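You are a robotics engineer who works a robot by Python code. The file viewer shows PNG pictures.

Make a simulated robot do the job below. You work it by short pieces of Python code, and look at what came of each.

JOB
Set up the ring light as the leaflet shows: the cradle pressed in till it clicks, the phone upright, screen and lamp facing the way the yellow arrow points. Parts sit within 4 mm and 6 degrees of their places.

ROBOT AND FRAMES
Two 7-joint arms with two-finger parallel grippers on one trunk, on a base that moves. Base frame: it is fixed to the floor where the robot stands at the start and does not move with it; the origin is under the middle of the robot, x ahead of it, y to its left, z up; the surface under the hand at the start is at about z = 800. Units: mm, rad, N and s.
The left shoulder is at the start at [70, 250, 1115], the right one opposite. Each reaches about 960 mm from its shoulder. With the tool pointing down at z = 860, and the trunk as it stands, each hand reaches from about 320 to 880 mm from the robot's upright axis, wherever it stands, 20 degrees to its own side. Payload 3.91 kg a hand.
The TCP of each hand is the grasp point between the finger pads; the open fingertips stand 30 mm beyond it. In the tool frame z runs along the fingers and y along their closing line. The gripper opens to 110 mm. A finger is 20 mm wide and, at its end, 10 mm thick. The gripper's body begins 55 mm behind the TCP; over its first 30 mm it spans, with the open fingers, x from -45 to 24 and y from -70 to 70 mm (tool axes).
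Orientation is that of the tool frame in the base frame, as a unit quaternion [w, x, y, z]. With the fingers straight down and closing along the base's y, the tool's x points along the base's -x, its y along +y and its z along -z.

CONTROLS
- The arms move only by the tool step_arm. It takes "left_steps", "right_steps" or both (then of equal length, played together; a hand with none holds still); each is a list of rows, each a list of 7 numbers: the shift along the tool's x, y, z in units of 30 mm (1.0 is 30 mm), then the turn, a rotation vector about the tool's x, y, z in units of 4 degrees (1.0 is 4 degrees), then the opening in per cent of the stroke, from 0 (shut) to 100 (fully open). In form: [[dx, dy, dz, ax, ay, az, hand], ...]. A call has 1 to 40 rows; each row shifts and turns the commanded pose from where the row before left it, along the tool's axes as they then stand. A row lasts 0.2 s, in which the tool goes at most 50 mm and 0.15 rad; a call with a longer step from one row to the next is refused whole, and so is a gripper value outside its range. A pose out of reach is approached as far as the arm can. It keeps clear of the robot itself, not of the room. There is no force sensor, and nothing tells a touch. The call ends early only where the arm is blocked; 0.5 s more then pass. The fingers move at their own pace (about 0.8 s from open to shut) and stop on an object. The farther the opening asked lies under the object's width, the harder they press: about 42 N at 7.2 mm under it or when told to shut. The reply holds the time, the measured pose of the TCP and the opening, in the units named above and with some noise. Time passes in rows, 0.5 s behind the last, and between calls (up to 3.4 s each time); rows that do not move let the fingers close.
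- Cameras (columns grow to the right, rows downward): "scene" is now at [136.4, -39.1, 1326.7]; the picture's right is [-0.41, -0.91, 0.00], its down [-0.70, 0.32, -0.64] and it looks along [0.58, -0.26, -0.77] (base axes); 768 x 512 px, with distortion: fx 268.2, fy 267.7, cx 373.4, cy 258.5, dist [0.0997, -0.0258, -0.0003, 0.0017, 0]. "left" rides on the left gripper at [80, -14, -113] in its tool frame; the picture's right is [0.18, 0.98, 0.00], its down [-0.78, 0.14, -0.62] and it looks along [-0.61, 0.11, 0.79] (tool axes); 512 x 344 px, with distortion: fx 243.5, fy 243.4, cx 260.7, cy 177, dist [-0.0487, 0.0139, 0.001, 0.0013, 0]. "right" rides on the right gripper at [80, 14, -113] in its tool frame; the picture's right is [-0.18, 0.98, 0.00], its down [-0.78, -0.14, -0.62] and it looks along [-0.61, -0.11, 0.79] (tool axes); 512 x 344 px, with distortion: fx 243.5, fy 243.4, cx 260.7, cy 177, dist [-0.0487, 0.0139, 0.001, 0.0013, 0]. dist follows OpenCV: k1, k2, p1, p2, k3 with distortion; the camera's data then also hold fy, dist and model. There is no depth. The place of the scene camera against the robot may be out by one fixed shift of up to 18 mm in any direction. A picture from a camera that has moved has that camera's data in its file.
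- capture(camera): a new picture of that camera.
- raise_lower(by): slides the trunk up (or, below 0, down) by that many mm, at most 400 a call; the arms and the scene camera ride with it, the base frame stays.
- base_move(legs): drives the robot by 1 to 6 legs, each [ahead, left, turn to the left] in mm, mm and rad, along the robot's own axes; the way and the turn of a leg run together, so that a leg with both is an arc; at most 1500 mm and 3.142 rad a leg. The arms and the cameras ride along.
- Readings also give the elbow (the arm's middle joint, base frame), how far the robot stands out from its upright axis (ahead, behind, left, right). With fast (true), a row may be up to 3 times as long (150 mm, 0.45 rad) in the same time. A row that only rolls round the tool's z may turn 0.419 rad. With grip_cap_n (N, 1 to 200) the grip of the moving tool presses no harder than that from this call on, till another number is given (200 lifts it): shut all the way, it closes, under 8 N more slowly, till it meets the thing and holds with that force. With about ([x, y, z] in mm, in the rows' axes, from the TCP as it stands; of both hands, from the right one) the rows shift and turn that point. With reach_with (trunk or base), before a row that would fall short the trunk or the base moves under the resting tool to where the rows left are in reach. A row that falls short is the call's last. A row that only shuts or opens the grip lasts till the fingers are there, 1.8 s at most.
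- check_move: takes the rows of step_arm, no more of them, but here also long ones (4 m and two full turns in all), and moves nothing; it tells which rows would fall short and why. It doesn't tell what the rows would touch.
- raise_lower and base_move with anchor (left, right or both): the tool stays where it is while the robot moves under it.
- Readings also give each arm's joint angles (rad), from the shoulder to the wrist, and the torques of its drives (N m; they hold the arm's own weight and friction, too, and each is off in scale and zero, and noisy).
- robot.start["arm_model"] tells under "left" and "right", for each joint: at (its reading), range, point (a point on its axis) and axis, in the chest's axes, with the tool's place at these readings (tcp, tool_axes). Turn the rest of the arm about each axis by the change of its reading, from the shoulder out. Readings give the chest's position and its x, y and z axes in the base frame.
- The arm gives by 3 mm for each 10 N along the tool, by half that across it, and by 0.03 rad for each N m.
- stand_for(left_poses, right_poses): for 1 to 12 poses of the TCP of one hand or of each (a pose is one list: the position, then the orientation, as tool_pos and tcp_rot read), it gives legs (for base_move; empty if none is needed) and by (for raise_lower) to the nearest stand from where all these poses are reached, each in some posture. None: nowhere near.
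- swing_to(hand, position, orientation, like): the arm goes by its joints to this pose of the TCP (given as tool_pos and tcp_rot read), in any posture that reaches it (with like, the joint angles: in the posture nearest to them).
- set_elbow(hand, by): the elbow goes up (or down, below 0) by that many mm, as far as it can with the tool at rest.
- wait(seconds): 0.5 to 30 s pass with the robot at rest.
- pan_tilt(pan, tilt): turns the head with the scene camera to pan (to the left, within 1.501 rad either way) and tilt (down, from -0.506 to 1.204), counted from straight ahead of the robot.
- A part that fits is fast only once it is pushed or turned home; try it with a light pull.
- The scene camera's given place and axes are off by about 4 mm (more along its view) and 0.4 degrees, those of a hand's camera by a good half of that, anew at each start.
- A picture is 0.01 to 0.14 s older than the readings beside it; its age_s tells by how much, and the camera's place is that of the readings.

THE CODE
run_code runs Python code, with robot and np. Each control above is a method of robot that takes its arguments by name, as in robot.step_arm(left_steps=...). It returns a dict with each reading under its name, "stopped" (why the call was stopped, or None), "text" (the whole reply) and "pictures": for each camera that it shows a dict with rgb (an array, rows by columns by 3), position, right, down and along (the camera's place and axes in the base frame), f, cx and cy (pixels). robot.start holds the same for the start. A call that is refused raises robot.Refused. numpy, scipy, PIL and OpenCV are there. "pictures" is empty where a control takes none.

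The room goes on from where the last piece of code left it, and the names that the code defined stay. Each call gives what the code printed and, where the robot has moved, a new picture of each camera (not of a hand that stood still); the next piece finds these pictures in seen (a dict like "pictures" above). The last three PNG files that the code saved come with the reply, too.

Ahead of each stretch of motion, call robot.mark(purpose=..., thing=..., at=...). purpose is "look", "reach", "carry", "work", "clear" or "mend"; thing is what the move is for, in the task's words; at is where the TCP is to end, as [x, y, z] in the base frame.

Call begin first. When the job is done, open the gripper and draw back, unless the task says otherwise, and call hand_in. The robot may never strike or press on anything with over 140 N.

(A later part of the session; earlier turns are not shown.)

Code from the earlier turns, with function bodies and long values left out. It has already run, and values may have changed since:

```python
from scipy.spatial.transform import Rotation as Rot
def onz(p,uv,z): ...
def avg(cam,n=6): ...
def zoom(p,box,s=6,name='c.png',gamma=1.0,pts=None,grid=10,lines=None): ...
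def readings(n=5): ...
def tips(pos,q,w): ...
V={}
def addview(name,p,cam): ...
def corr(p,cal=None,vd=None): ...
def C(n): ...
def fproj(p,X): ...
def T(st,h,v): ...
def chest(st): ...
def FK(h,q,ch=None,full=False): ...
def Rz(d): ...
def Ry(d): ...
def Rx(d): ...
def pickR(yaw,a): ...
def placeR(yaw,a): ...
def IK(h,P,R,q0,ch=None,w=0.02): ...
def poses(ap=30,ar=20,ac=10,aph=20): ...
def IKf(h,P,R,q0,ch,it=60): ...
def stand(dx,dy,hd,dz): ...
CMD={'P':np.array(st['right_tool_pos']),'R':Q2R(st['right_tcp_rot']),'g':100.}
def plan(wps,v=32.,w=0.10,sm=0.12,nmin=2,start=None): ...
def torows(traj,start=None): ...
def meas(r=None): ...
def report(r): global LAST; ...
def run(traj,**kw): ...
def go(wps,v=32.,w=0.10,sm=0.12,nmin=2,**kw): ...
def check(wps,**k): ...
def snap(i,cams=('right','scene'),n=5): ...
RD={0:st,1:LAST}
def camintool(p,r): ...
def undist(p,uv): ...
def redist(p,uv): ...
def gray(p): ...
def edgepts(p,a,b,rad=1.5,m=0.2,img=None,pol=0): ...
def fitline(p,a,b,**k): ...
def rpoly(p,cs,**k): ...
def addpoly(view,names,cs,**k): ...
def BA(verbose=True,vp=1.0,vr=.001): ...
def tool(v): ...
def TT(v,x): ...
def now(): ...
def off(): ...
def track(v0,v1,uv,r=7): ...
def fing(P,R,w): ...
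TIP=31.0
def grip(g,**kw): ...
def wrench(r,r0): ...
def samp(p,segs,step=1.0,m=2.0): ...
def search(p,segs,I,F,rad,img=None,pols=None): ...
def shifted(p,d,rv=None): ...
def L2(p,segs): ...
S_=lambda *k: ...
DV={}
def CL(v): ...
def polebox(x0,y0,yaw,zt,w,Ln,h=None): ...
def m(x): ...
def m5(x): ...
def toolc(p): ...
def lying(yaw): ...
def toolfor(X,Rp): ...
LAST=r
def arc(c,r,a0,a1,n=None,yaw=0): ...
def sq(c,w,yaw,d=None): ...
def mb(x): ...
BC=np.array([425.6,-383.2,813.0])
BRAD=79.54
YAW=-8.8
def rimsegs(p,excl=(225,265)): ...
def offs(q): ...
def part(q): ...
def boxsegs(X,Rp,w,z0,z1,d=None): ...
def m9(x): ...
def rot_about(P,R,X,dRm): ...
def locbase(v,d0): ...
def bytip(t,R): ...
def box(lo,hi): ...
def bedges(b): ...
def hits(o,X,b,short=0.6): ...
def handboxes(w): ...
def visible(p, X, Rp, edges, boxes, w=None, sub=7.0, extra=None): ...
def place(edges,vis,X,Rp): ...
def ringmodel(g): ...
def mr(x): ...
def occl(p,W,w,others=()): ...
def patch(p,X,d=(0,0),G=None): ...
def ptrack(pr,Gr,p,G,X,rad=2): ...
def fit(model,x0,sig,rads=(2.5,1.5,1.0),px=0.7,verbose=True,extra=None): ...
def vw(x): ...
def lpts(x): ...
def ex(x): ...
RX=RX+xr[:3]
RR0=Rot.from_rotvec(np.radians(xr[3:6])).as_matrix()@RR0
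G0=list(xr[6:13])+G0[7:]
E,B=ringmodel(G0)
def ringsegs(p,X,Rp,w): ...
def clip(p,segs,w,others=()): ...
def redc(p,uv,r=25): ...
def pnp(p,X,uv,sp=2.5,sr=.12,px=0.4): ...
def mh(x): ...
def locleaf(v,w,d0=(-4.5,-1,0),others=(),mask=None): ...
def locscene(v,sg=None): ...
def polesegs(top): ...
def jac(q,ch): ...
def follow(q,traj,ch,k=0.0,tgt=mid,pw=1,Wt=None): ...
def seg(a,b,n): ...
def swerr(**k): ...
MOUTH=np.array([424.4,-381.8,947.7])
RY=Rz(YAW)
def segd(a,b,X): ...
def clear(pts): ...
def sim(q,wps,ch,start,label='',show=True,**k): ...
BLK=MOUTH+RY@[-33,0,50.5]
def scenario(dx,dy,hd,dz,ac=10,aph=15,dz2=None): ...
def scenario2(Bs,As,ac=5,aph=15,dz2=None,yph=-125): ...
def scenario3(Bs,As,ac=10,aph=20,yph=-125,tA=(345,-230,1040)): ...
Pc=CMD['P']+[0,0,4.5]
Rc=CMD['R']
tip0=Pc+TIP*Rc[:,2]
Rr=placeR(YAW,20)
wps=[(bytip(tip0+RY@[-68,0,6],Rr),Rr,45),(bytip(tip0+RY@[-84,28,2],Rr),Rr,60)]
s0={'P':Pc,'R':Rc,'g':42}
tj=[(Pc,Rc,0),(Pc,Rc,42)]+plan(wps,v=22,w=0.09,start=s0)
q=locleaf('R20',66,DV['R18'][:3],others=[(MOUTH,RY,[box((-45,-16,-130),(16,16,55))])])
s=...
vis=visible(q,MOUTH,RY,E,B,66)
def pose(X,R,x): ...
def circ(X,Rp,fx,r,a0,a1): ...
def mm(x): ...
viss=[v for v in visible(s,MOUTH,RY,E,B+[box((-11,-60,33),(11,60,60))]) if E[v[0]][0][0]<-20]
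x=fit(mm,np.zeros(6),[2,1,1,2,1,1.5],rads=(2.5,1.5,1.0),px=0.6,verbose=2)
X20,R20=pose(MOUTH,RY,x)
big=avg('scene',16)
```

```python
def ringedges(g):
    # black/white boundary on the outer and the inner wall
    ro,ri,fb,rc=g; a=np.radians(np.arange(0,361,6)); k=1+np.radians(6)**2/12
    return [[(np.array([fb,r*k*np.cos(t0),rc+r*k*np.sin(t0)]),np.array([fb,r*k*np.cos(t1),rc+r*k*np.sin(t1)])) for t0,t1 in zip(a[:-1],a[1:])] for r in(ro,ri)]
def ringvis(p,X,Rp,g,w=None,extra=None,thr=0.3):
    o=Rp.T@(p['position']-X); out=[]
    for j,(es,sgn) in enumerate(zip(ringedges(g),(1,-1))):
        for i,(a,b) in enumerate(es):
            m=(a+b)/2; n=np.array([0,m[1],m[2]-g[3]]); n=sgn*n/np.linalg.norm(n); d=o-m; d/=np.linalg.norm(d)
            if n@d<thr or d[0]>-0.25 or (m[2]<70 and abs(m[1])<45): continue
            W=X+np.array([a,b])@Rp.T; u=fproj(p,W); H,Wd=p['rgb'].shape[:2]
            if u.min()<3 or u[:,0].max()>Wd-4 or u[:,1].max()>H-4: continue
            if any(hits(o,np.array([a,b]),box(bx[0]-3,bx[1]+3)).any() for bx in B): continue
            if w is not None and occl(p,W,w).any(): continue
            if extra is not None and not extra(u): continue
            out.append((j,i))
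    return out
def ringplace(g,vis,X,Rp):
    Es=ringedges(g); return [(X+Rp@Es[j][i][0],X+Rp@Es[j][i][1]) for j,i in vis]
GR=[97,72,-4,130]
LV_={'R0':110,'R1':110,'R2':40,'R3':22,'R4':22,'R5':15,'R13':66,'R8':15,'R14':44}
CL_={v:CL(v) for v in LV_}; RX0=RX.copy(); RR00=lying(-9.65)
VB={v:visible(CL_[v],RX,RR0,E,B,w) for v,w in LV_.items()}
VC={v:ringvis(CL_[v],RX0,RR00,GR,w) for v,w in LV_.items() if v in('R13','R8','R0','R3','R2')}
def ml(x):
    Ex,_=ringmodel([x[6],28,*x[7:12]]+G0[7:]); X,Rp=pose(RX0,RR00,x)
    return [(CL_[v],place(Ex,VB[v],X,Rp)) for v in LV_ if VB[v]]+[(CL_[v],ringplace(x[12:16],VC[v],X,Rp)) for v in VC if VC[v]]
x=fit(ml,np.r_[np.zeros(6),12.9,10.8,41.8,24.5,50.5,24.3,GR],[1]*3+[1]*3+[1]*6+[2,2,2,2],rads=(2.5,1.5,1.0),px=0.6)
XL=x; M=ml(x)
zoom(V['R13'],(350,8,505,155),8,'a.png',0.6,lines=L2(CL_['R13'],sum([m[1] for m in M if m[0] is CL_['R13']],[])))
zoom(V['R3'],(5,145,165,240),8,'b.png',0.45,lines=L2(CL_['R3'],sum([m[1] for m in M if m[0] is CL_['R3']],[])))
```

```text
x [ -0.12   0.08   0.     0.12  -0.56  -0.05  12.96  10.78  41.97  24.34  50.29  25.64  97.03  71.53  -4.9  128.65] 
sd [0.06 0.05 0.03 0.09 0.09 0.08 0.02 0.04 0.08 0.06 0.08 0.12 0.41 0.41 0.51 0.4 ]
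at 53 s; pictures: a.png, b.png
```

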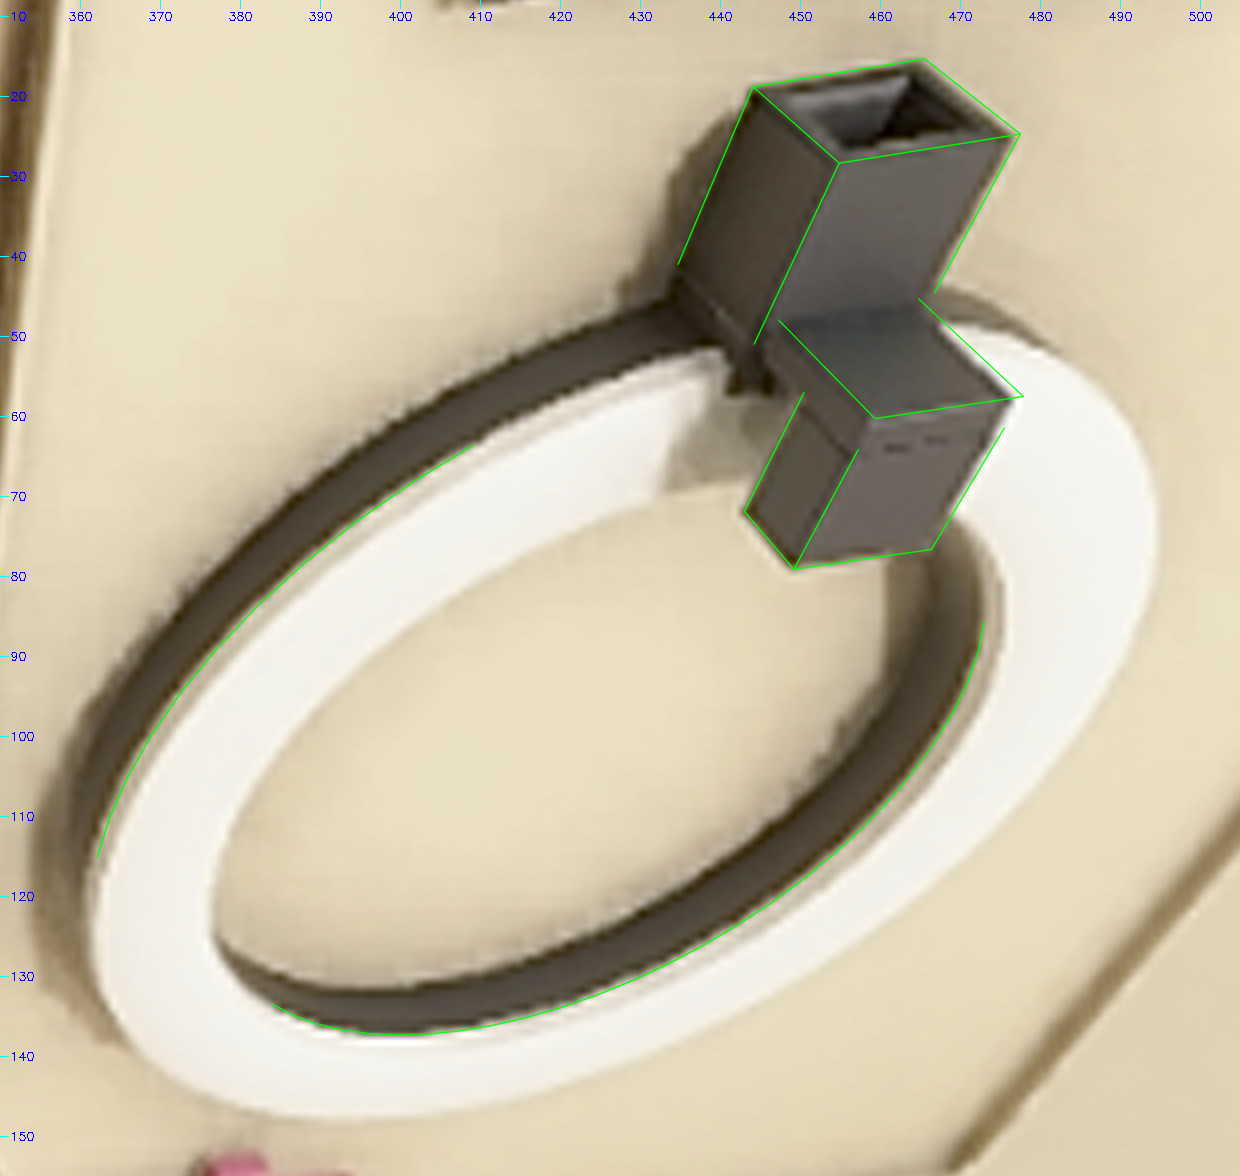

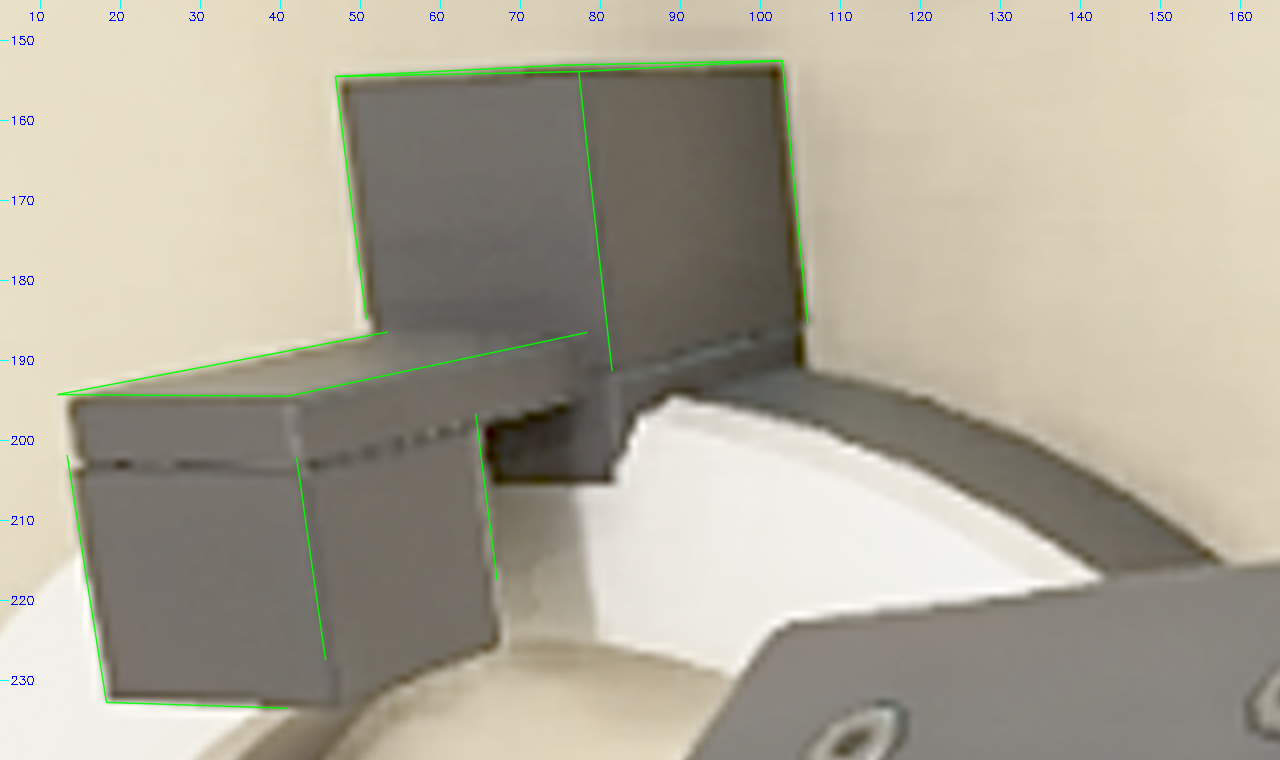

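```python
G0=[XL[6],28,*XL[7:12]]+G0[7:]; GR=list(XL[12:16]); E,B=ringmodel(G0); BOFF=np.array([-(XL[8]+XL[11])/2,0,XL[10]]); print(BOFF)
q=CL('R20'); s=CL('S20')
vis=visible(q,MOUTH,RY,E,B,66); vc=ringvis(s,MOUTH,RY,GR,thr=0.25)
def mm(x):
    X,Rp=pose(MOUTH,RY,x); return [(q,place(E,vis,X,Rp)),(s,ringplace(GR,vc,X,Rp))]
x=fit(mm,np.zeros(6),[2,1,1,2,1,1.5],rads=(2.5,1.5,1.0),px=0.6,verbose=2)
X20,R20=pose(MOUTH,RY,x); print(X20,X20+R20@BOFF)
zoom(s,(410,205,520,300),11,'b.png',0.7,lines=L2(*mm(x)[1])+L2(s,place(E,viss,X20,R20)))
```

```text
[-33.8    0.    50.29]
x [-0.41 -0.64 -0.14  0.83  0.45 -0.66] 
sd [0.4  0.12 0.15 0.18 0.16 0.15]
  res [-0.75, 0.3, 0.12, -0.28, -0.29, 0.05, 0.05, -0.23, -0.21, -0.49, 0.43, 0.28, -0.32, -0.12, 0.47]
  res [-0.29, -0.2, -0.11, -0.12, -0.13, -0.04, -0.1, 0.04, -0.07, -0.03, 0.02, 0.06, 0.07, 0.26, 0.28, 0.19, 0.2, 0.22, 0.48, 0.81, -0.24, 0.56, 0.54, 0.32, 0.1, 0.13, 0.01, -0.16, -0.17, -0.29, -0.25, -0.31, -0.27, -0.28, -0.17, -0.1]
[ 423.89 -382.37  947.56] [ 390.82 -377.6   998.11]
at 53 s; pictures: b.png
```

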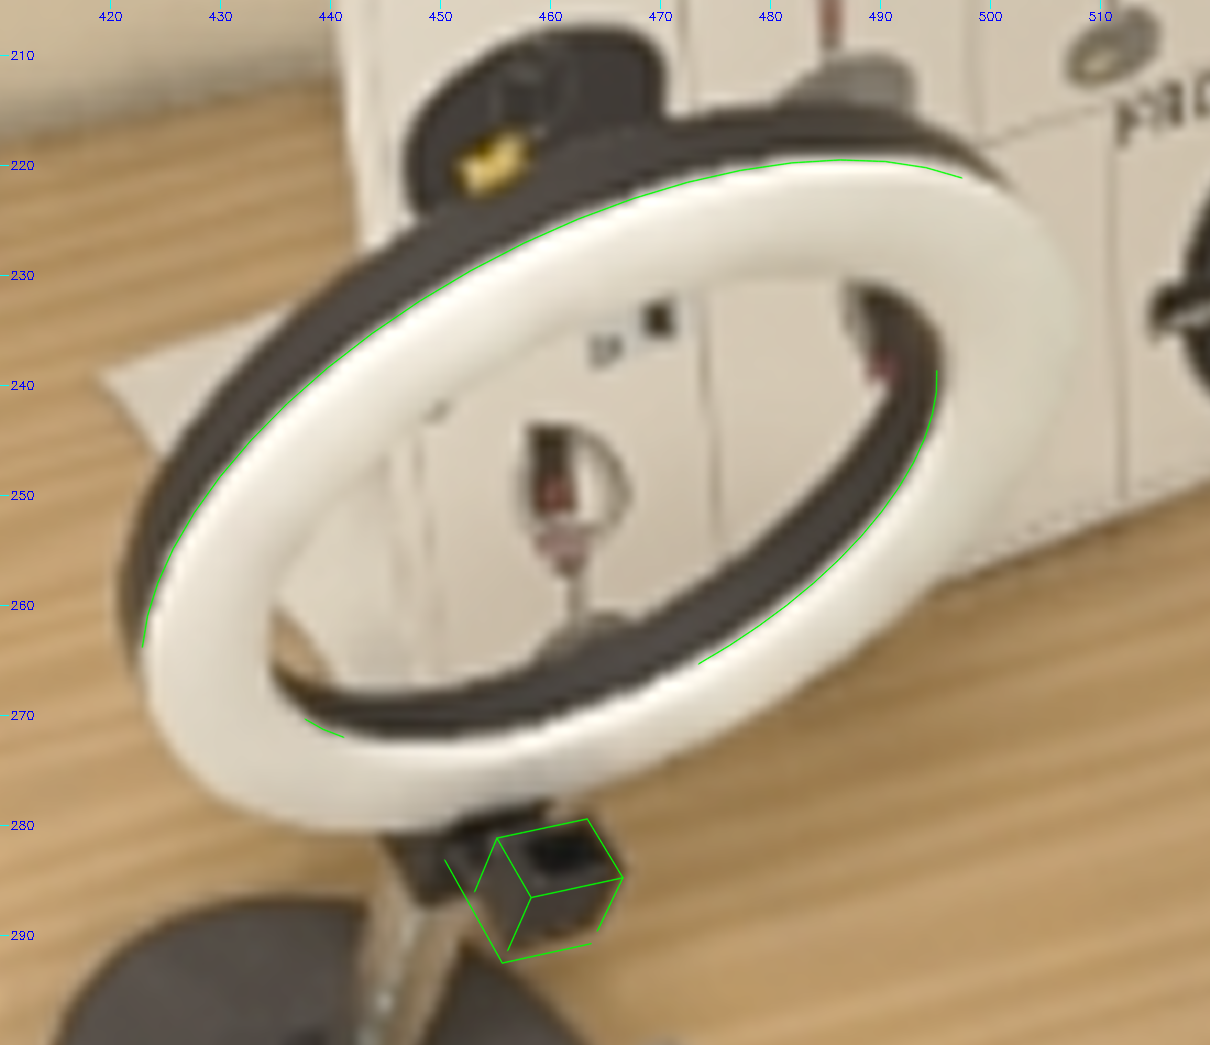

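```python
def resync(r):
    global LAST; LAST=r; P,R=meas(r); CMD['P']=P.copy(); CMD['R']=R.copy(); report(r)
robot.mark(purpose='reach',thing='cradle',at=[771,-220,838])
r=robot.base_move(legs=[[110,335,0]]); resync(r); print(r['robot x, y, heading'],r['left_tool_pos'],r['left_elbow'],r['stands out'])
snap(21,('right','scene','left')); RD[21]=LAST
```

```text
t 55.6 stopped None P [439.5  -8.5 970.8] err [0. 0. 0.] roterr [0. 0. 0.] w 65.8
 q [0.733, 1.304, -2.072, 2.45, -0.92, -1.548, 2.068] tau [6.69, 11.17, 2.8, 6.77, -0.94, -0.4, 0.04] elbow [255.5, -300.8, 1220.9] chest [113.7, 328.4, 1319.5]
[110.0, 330.0, 0.006] [693.1, 453.4, 1311.1] [518.9, 775.6, 1415.8] [634.0, 290.0, 514.0, 709.0]
at 56 s; pictures: scene, right, left
```

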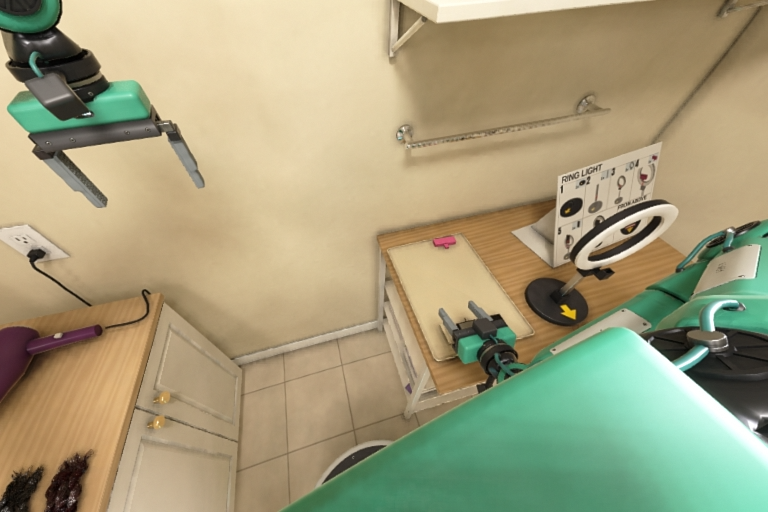

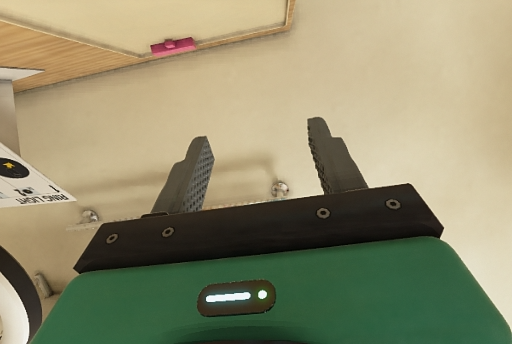

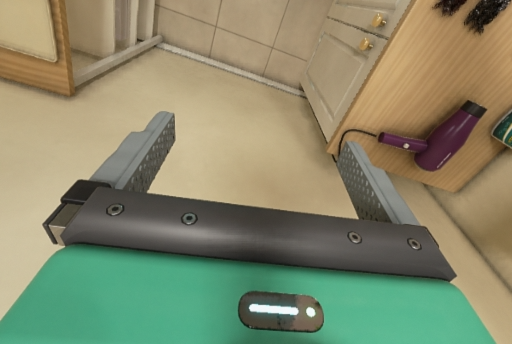

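```python
def crmodel(g):
    W,T,H,pw,pt,pl,px=g
    body=box((-T/2,-W/2,0),(T/2,W/2,H)); peg=box((px-pt/2,-pw/2,-pl),(px+pt/2,pw/2,0))
    return bedges(body)+[e for e in bedges(peg) if not(e[0][2]==0 and e[1][2]==0)],[body,peg]
GC=[77,15,25,12,8,18,0]
CX=np.array([757.5,-216.5,808.5]); CR0=lying(-14.8)
def pink(p):
    a=p['rgb'].astype(float); return a[...,1]*1.0+0.0*a[...,0]
EC,BCr=crmodel(GC)
for i,(v,bx) in enumerate([('R8',(352,110,412,145)),('R17',(345,5,410,45)),('L0',(92,58,155,108))]):
    p=CL(v); zoom(p,bx,18,'abc'[i]+'.png',0.9,grid=5,lines=L2(p,place(EC,visible(p,CX,CR0,EC,BCr),CX,CR0)))
```

```text
at 56 s; pictures: a.png, b.png, c.png
```

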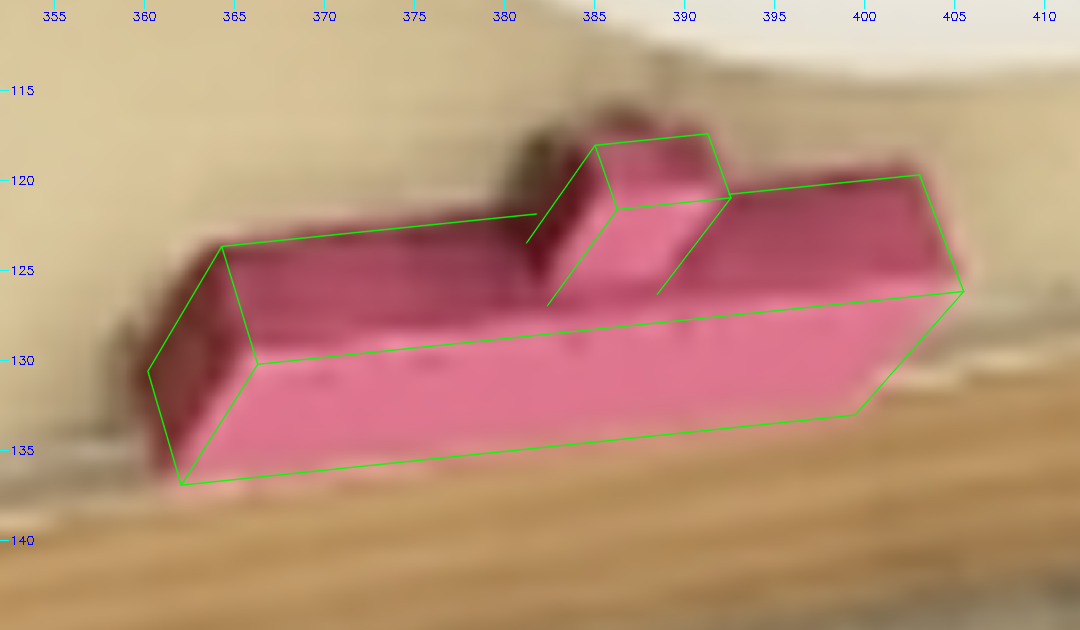

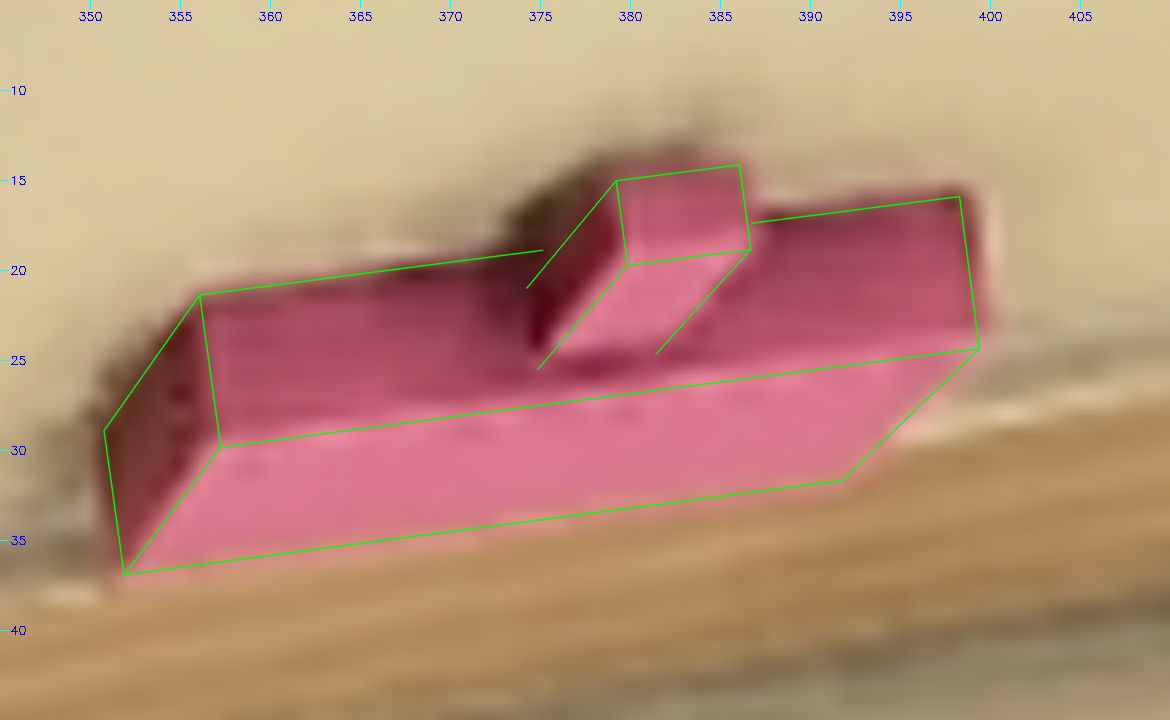

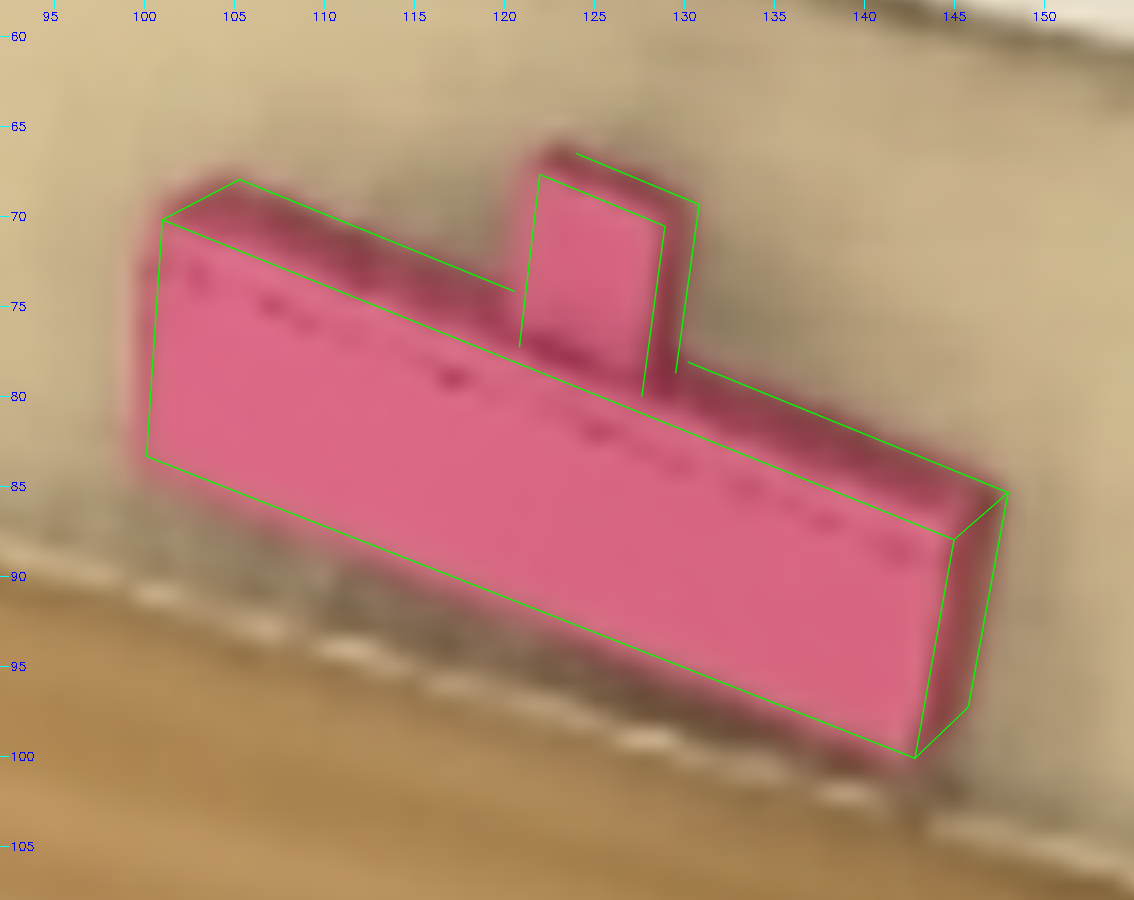

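```python
Rg=pickR(-14.8,10); tg=CX+Rz(-14.8)@[8,0,0]; tg[2]=805.3; Pg=bytip(tg,Rg); Rm=pickR(-12,-25)
wps=[(bytip((670,-105,915),Rm),Rm,75),(Pg+[0,0,42],Rg,88)]
ch=chest(LAST); q0=np.array(LAST['right_joint angles']); P,R=FK('right',q0,ch); dP=P-CMD['P']
sim(q0,[(w[0]+dP,w[1]) for w in wps+[(Pg,Rg)]],ch,{'P':P,'R':R,'g':0},'to cradle',sm=.25)
check(wps+[(Pg,Rg,88)],sm=.25)
tj=plan(wps,v=32,w=0.10,sm=.25); o_=follow(q0,[(a+dP,b) for a,b,c in tj],ch); cl=min(clear(b) for a,b,c in o_); print(cl,o_[-1][1][3])
if cl>35:
    r=run(tj)
    snap(22); RD[22]=LAST
    zoom(V['R22'],(150,50,380,215),6,'a.png',0.9)
```

```text
to cradle n 18 clear   48 margin 0.06 (j4) err 0 [ 1.19  0.68 -1.78  0.56  1.83 -1.26  0.1 ] [ 477. -157. 1195.]
every row is in reach
48.29182268595383 [ 466.37 -182.64 1224.62]
t 59.5 stopped None P [ 771.4 -218.7  877.8] err [ 0.96  1.22 -0.03] roterr [-0.13  0.08  0.05] w 97.0
 q [1.25, 0.773, -1.745, 0.723, 1.754, -1.304, 0.182] tau [27.05, 6.19, 5.37, -1.09, -0.28, -0.15, 0.03] elbow [462.3, -184.4, 1225.1] chest [116.4, 330.4, 1320.6]
at 60 s; pictures: scene, right, a.png
```

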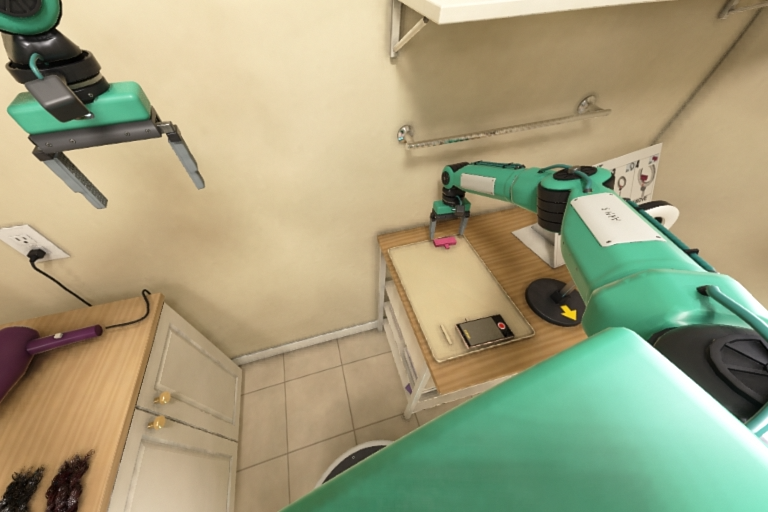

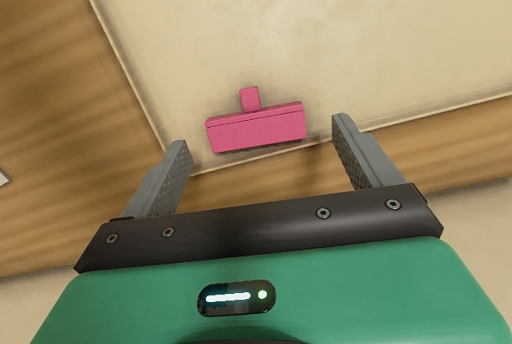

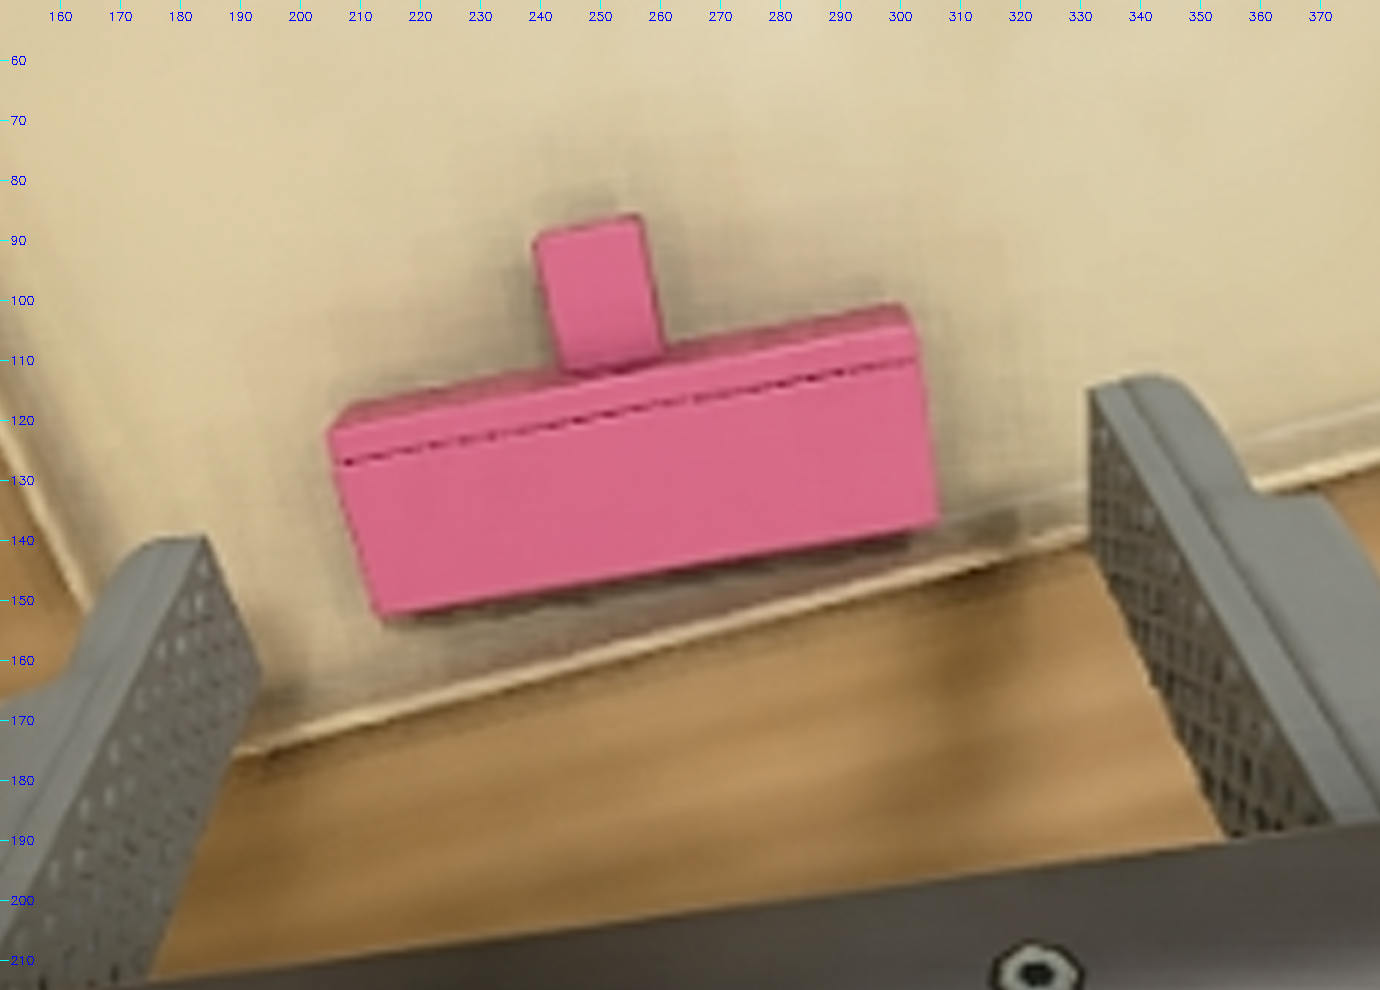

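```python
def pk(p):
    a=p['rgb'].astype(float); return a[...,1]
cviews=['R8','R13','R17','R18','R19','R20','L0']
CL_={v:CL(v) for v in cviews}; CL_['R22']=C('R22')
GC=[77,14.5,25,13,8,18,0]; EC,BCr=crmodel(GC)
print(fproj(CL_['R22'],[CX+CR0@[-7.2,s*38.5,25] for s in(-1,1)]))
d0=pnp(CL_['R22'],[CX+CR0@[-7.2,s*38.5,z] for s,z in[(-1,25),(1,25),(-1,0),(1,0)]],[(212.8,153.5),(306.5,137),(204.3,121.5),(302,104)],sp=3,sr=.1,px=0.7)
CL_['R22']=shifted(CL_['R22'],d0[:3],d0[3:])
def sil(p,X,Rp,Es,vis,Bs):
    # keep silhouette edges and the front face's edges
    return vis
VCr={v:visible(CL_[v],CX,CR0,EC,BCr) for v in CL_}
def mc(x):
    Ex,_=crmodel(x[6:13]); X,Rp=pose(CX,CR0,x); out=[]
    for i,v in enumerate(CL_):
        p=shifted(CL_[v],x[13+3*i:16+3*i]); out.append((p,place(Ex,VCr[v],X,Rp),pk(p)))
    return out
x=fit(mc,np.r_[np.zeros(6),GC,np.zeros(24)],[2,2,2,1.5,.3,.3]+[2,2,2,2,2,2,1.5]+[.8]*21+[2.5]*3,rads=(1.8,1.2,1.0),px=0.7)
M=mc(x); XC=x
zoom(M[-1][0],(195,75,320,165),11,'a.png',0.9,lines=L2(*M[-1][:2]))
zoom(M[2][0],(345,5,410,45),18,'b.png',0.9,lines=L2(*M[2][:2]))
CX1,CR1=pose(CX,CR0,x); q=M[-1][0]; print(CX1,d0[:3]+x[-3:])
print((onz(q,[(200,173),(260,157),(320,142),(365,130.3)],811)-CX1)@CR1)
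print((onz(q,[(150,119),(163,149)],811)-CX1)@CR1)
```

```text
[[215.46 152.67]
 [307.67 138.64]]
pnp [ 2.81  0.72 -2.05  0.01 -0.   -0.03] sd [0.58 0.56 1.44 0.1  0.1  0.1 ] rms px 1.051110273102668 n 4
x [ 0.44 -0.4  -1.11 -0.68  0.   -0.28 78.35 14.35 26.72 14.41  7.64 18.04  0.04  0.09  0.56  0.57  0.05  1.28  0.59  0.12 -0.17 -0.    0.01 -0.54 -0.18  0.18
 -0.63 -0.2  -0.06 -0.77 -0.03 -0.15  0.68 -0.7  -0.64  0.25  0.61] 
sd [0.49 0.53 0.76 0.1  0.2  0.16 0.29 0.15 0.14 0.18 0.46 0.17 0.27 0.74 0.54 0.53 0.73 0.6  0.6  0.73 0.49 0.45 0.76 0.56 0.44 0.78 0.52 0.42 0.78 0.53 0.43
 0.68 0.74 0.99 0.77 0.49 0.76]
[ 756.33 -216.6   808.06] [ 2.17  0.97 -1.44]
[[ -2.66 -57.04  45.29]
 [ -2.93  -1.15  39.17]
 [ -3.18  50.09  34.27]
 [ -3.35  86.42  30.33]]
[[ -2.54 -83.13  -9.33]
 [ -2.54 -82.03  17.45]]
at 60 s; pictures: a.png, b.png
```

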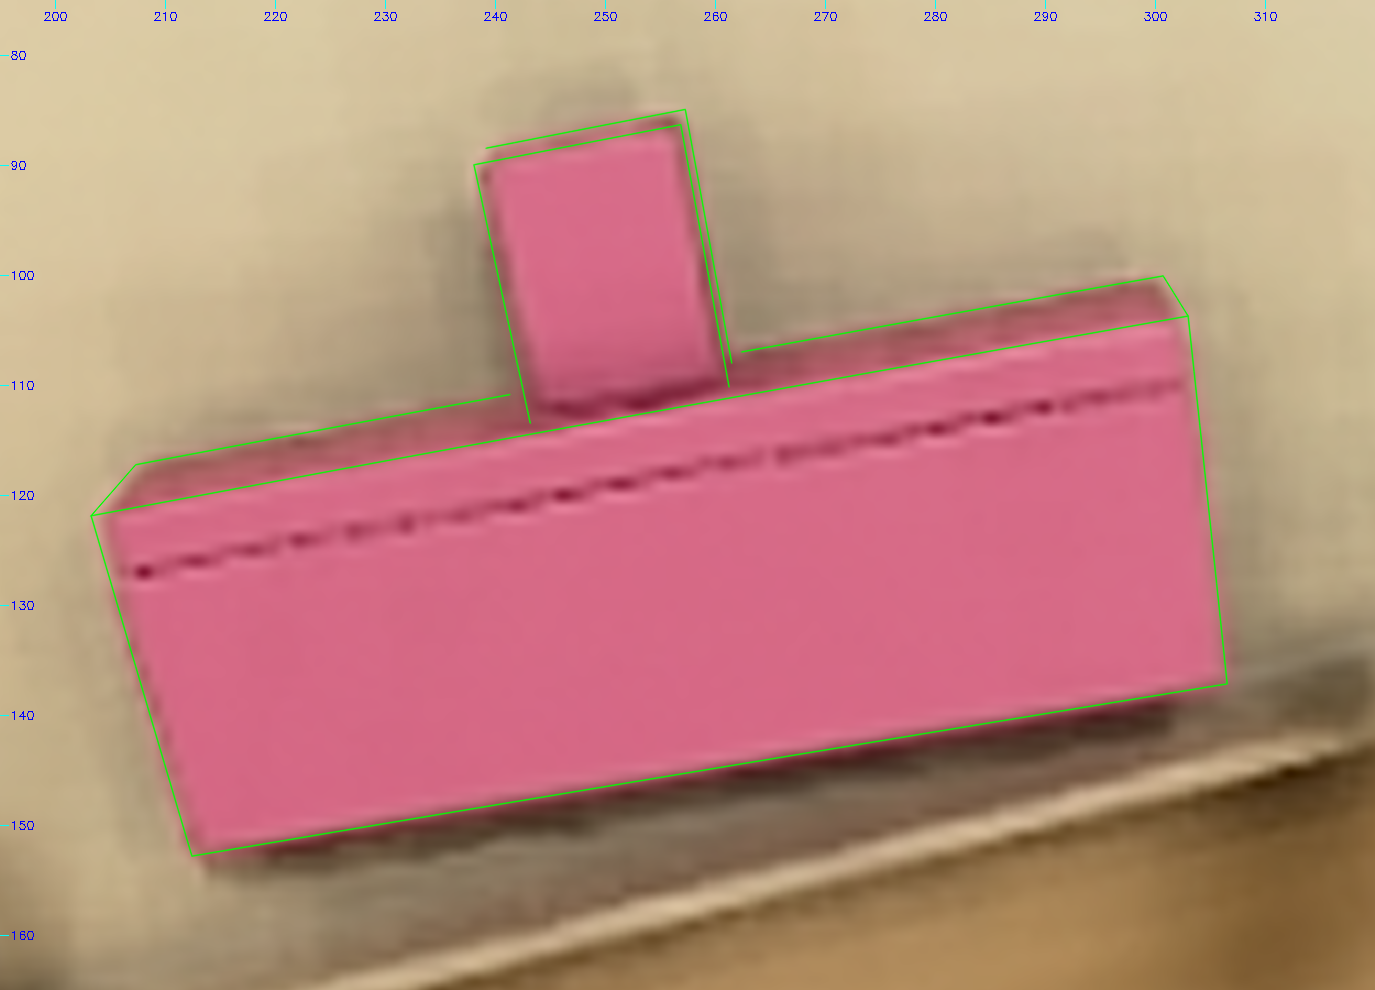

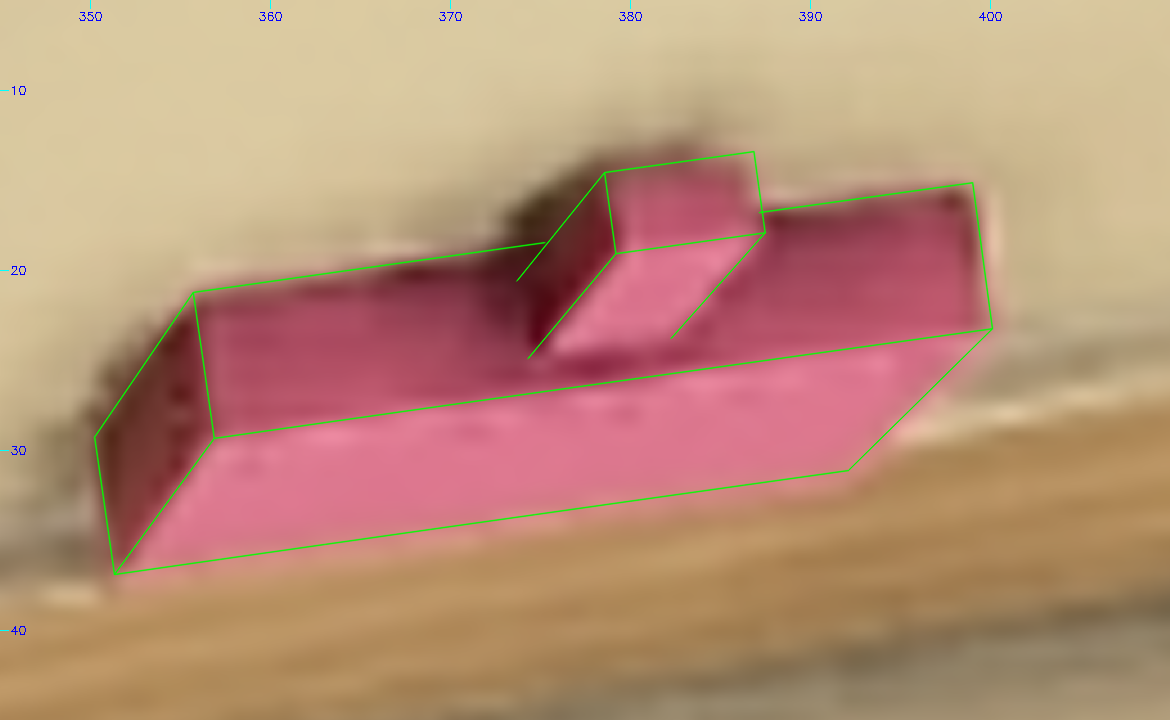

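```python
GC=list(XC[6:13]); EC,BCr=crmodel(GC)
DV['R22']=np.r_[d0[:3]+XC[-3:],d0[3:]]; q=CL('R22')
yw=np.degrees(np.arctan2(CR1[1,2],CR1[0,2])); print(yw)
Rg=pickR(yw,10); tg=CX1+Rz(yw)@[10.5,0,0]; tg[2]=805.0; Pg=bytip(tg,Rg)
o,dR=offs(q); print(o,toolc(q)[0]-Pg)
Rc=dR.T@Rg
r=go([(Pg-o+[0,0,26],Rc,84),(Pg-o,Rc,82)],v=13,sm=0.3)
W=wrench(r,RD[22]); print(W)
snap(23,('right',)); RD[23]=LAST
zoom(V['R23'],(150,50,380,215),6,'a.png',0.9)
p=shifted(C('R23'),DV['R22'][:3]); print(toolc(p)[0]-Pg)
zoom(V['R23'],(150,50,380,215),6,'a.png',0.9,lines=L2(p,place(EC,visible(p,CX1,CR1,EC,BCr),CX1,CR1)))
```

```text
-14.124730585996469
[ 3.21  3.27 -0.81] [ 1.92  3.83 41.49]
t 61.4 stopped None P [ 769.5 -223.   836. ] err [ 0.98  0.75 -0.34] roterr [-0.22  0.1   0.26] w 91.3
 q [1.169, 0.7, -1.712, 0.572, 1.763, -1.265, 0.087] tau [27.41, 7.68, 4.44, -1.34, -0.22, -0.23, 0.01] elbow [475.6, -161.1, 1195.4] chest [116.5, 330.5, 1320.6]
[ 5.49 -0.83 -3.38  0.56  0.87 -0.06]
[ 0.56 -1.9   0.45]
at 61 s; pictures: scene, right, a.png
```

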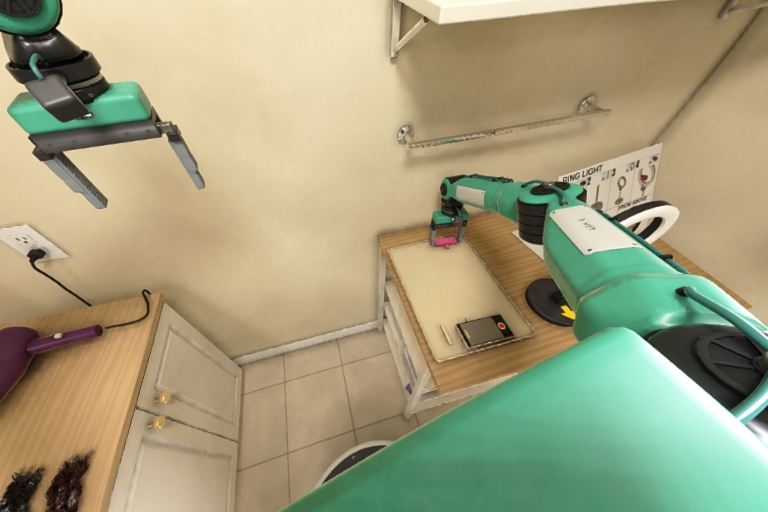

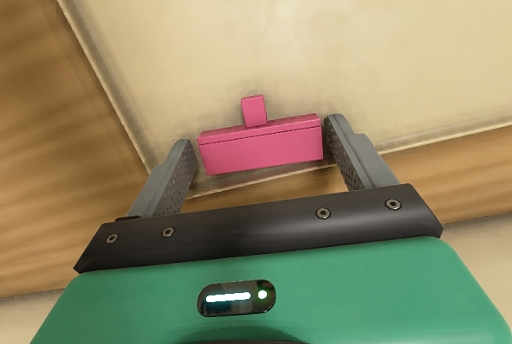

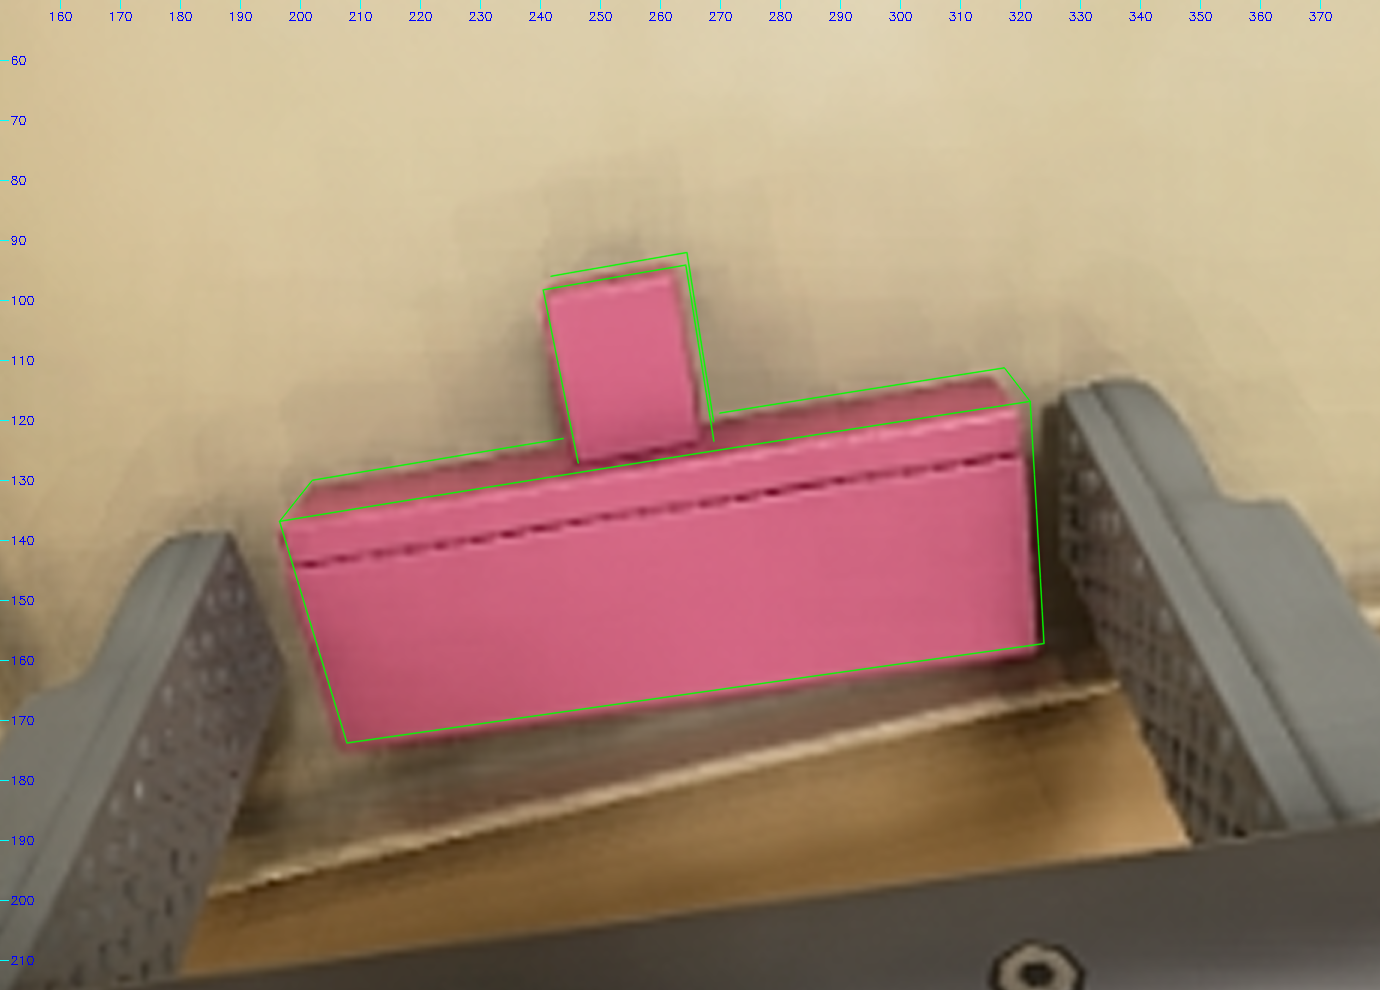

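```python
grip(0); snap(24,('right',),8); RD[24]=LAST
p=shifted(C('R24'),DV['R22'][:3])
def fitcr(p,X0,R0,g=None,sig=[2,2.5,2.5,1,.3,.3],rads=(3,1.5,1.0),w=None):
    g=g or GC; Ex,Bx=crmodel(g); vis=[v for v in visible(p,X0,R0,Ex,Bx)]
    f=lambda x:[(p,place(Ex,vis,*pose(X0,R0,x)),pk(p))]
    x=fit(f,np.zeros(6),sig,rads=rads,px=0.6,verbose=2); return pose(X0,R0,x),f(x)[0]
d=pnp(p,[CX1+CR1@[-7.2,s*39.1,z] for s,z in[(-1,26.7),(1,26.7),(-1,0),(1,0)]],[(205,175),(321,159),(194,138),(319,118)],sp=3,sr=.1,px=1.5)
zoom(V['R24'],(175,80,345,190),8,'a.png',0.9)
```

```text
t 62.8 stopped None P [ 769.  -222.9  837.6] err [0.48 0.85 1.26] roterr [-0.35 -0.    0.26] w 77.5
 q [1.169, 0.709, -1.71, 0.588, 1.759, -1.262, 0.096] tau [27.32, 7.85, 4.62, -1.24, -0.21, -0.22, 0.0] elbow [470.8, -163.5, 1194.2] chest [116.5, 330.4, 1320.6]
pnp [ 0.89  1.94 -1.18  0.01 -0.    0.01] sd [0.72 0.61 1.51 0.1  0.1  0.1 ] rms px 0.3128603206666496 n 4
at 63 s; pictures: scene, right, a.png
```

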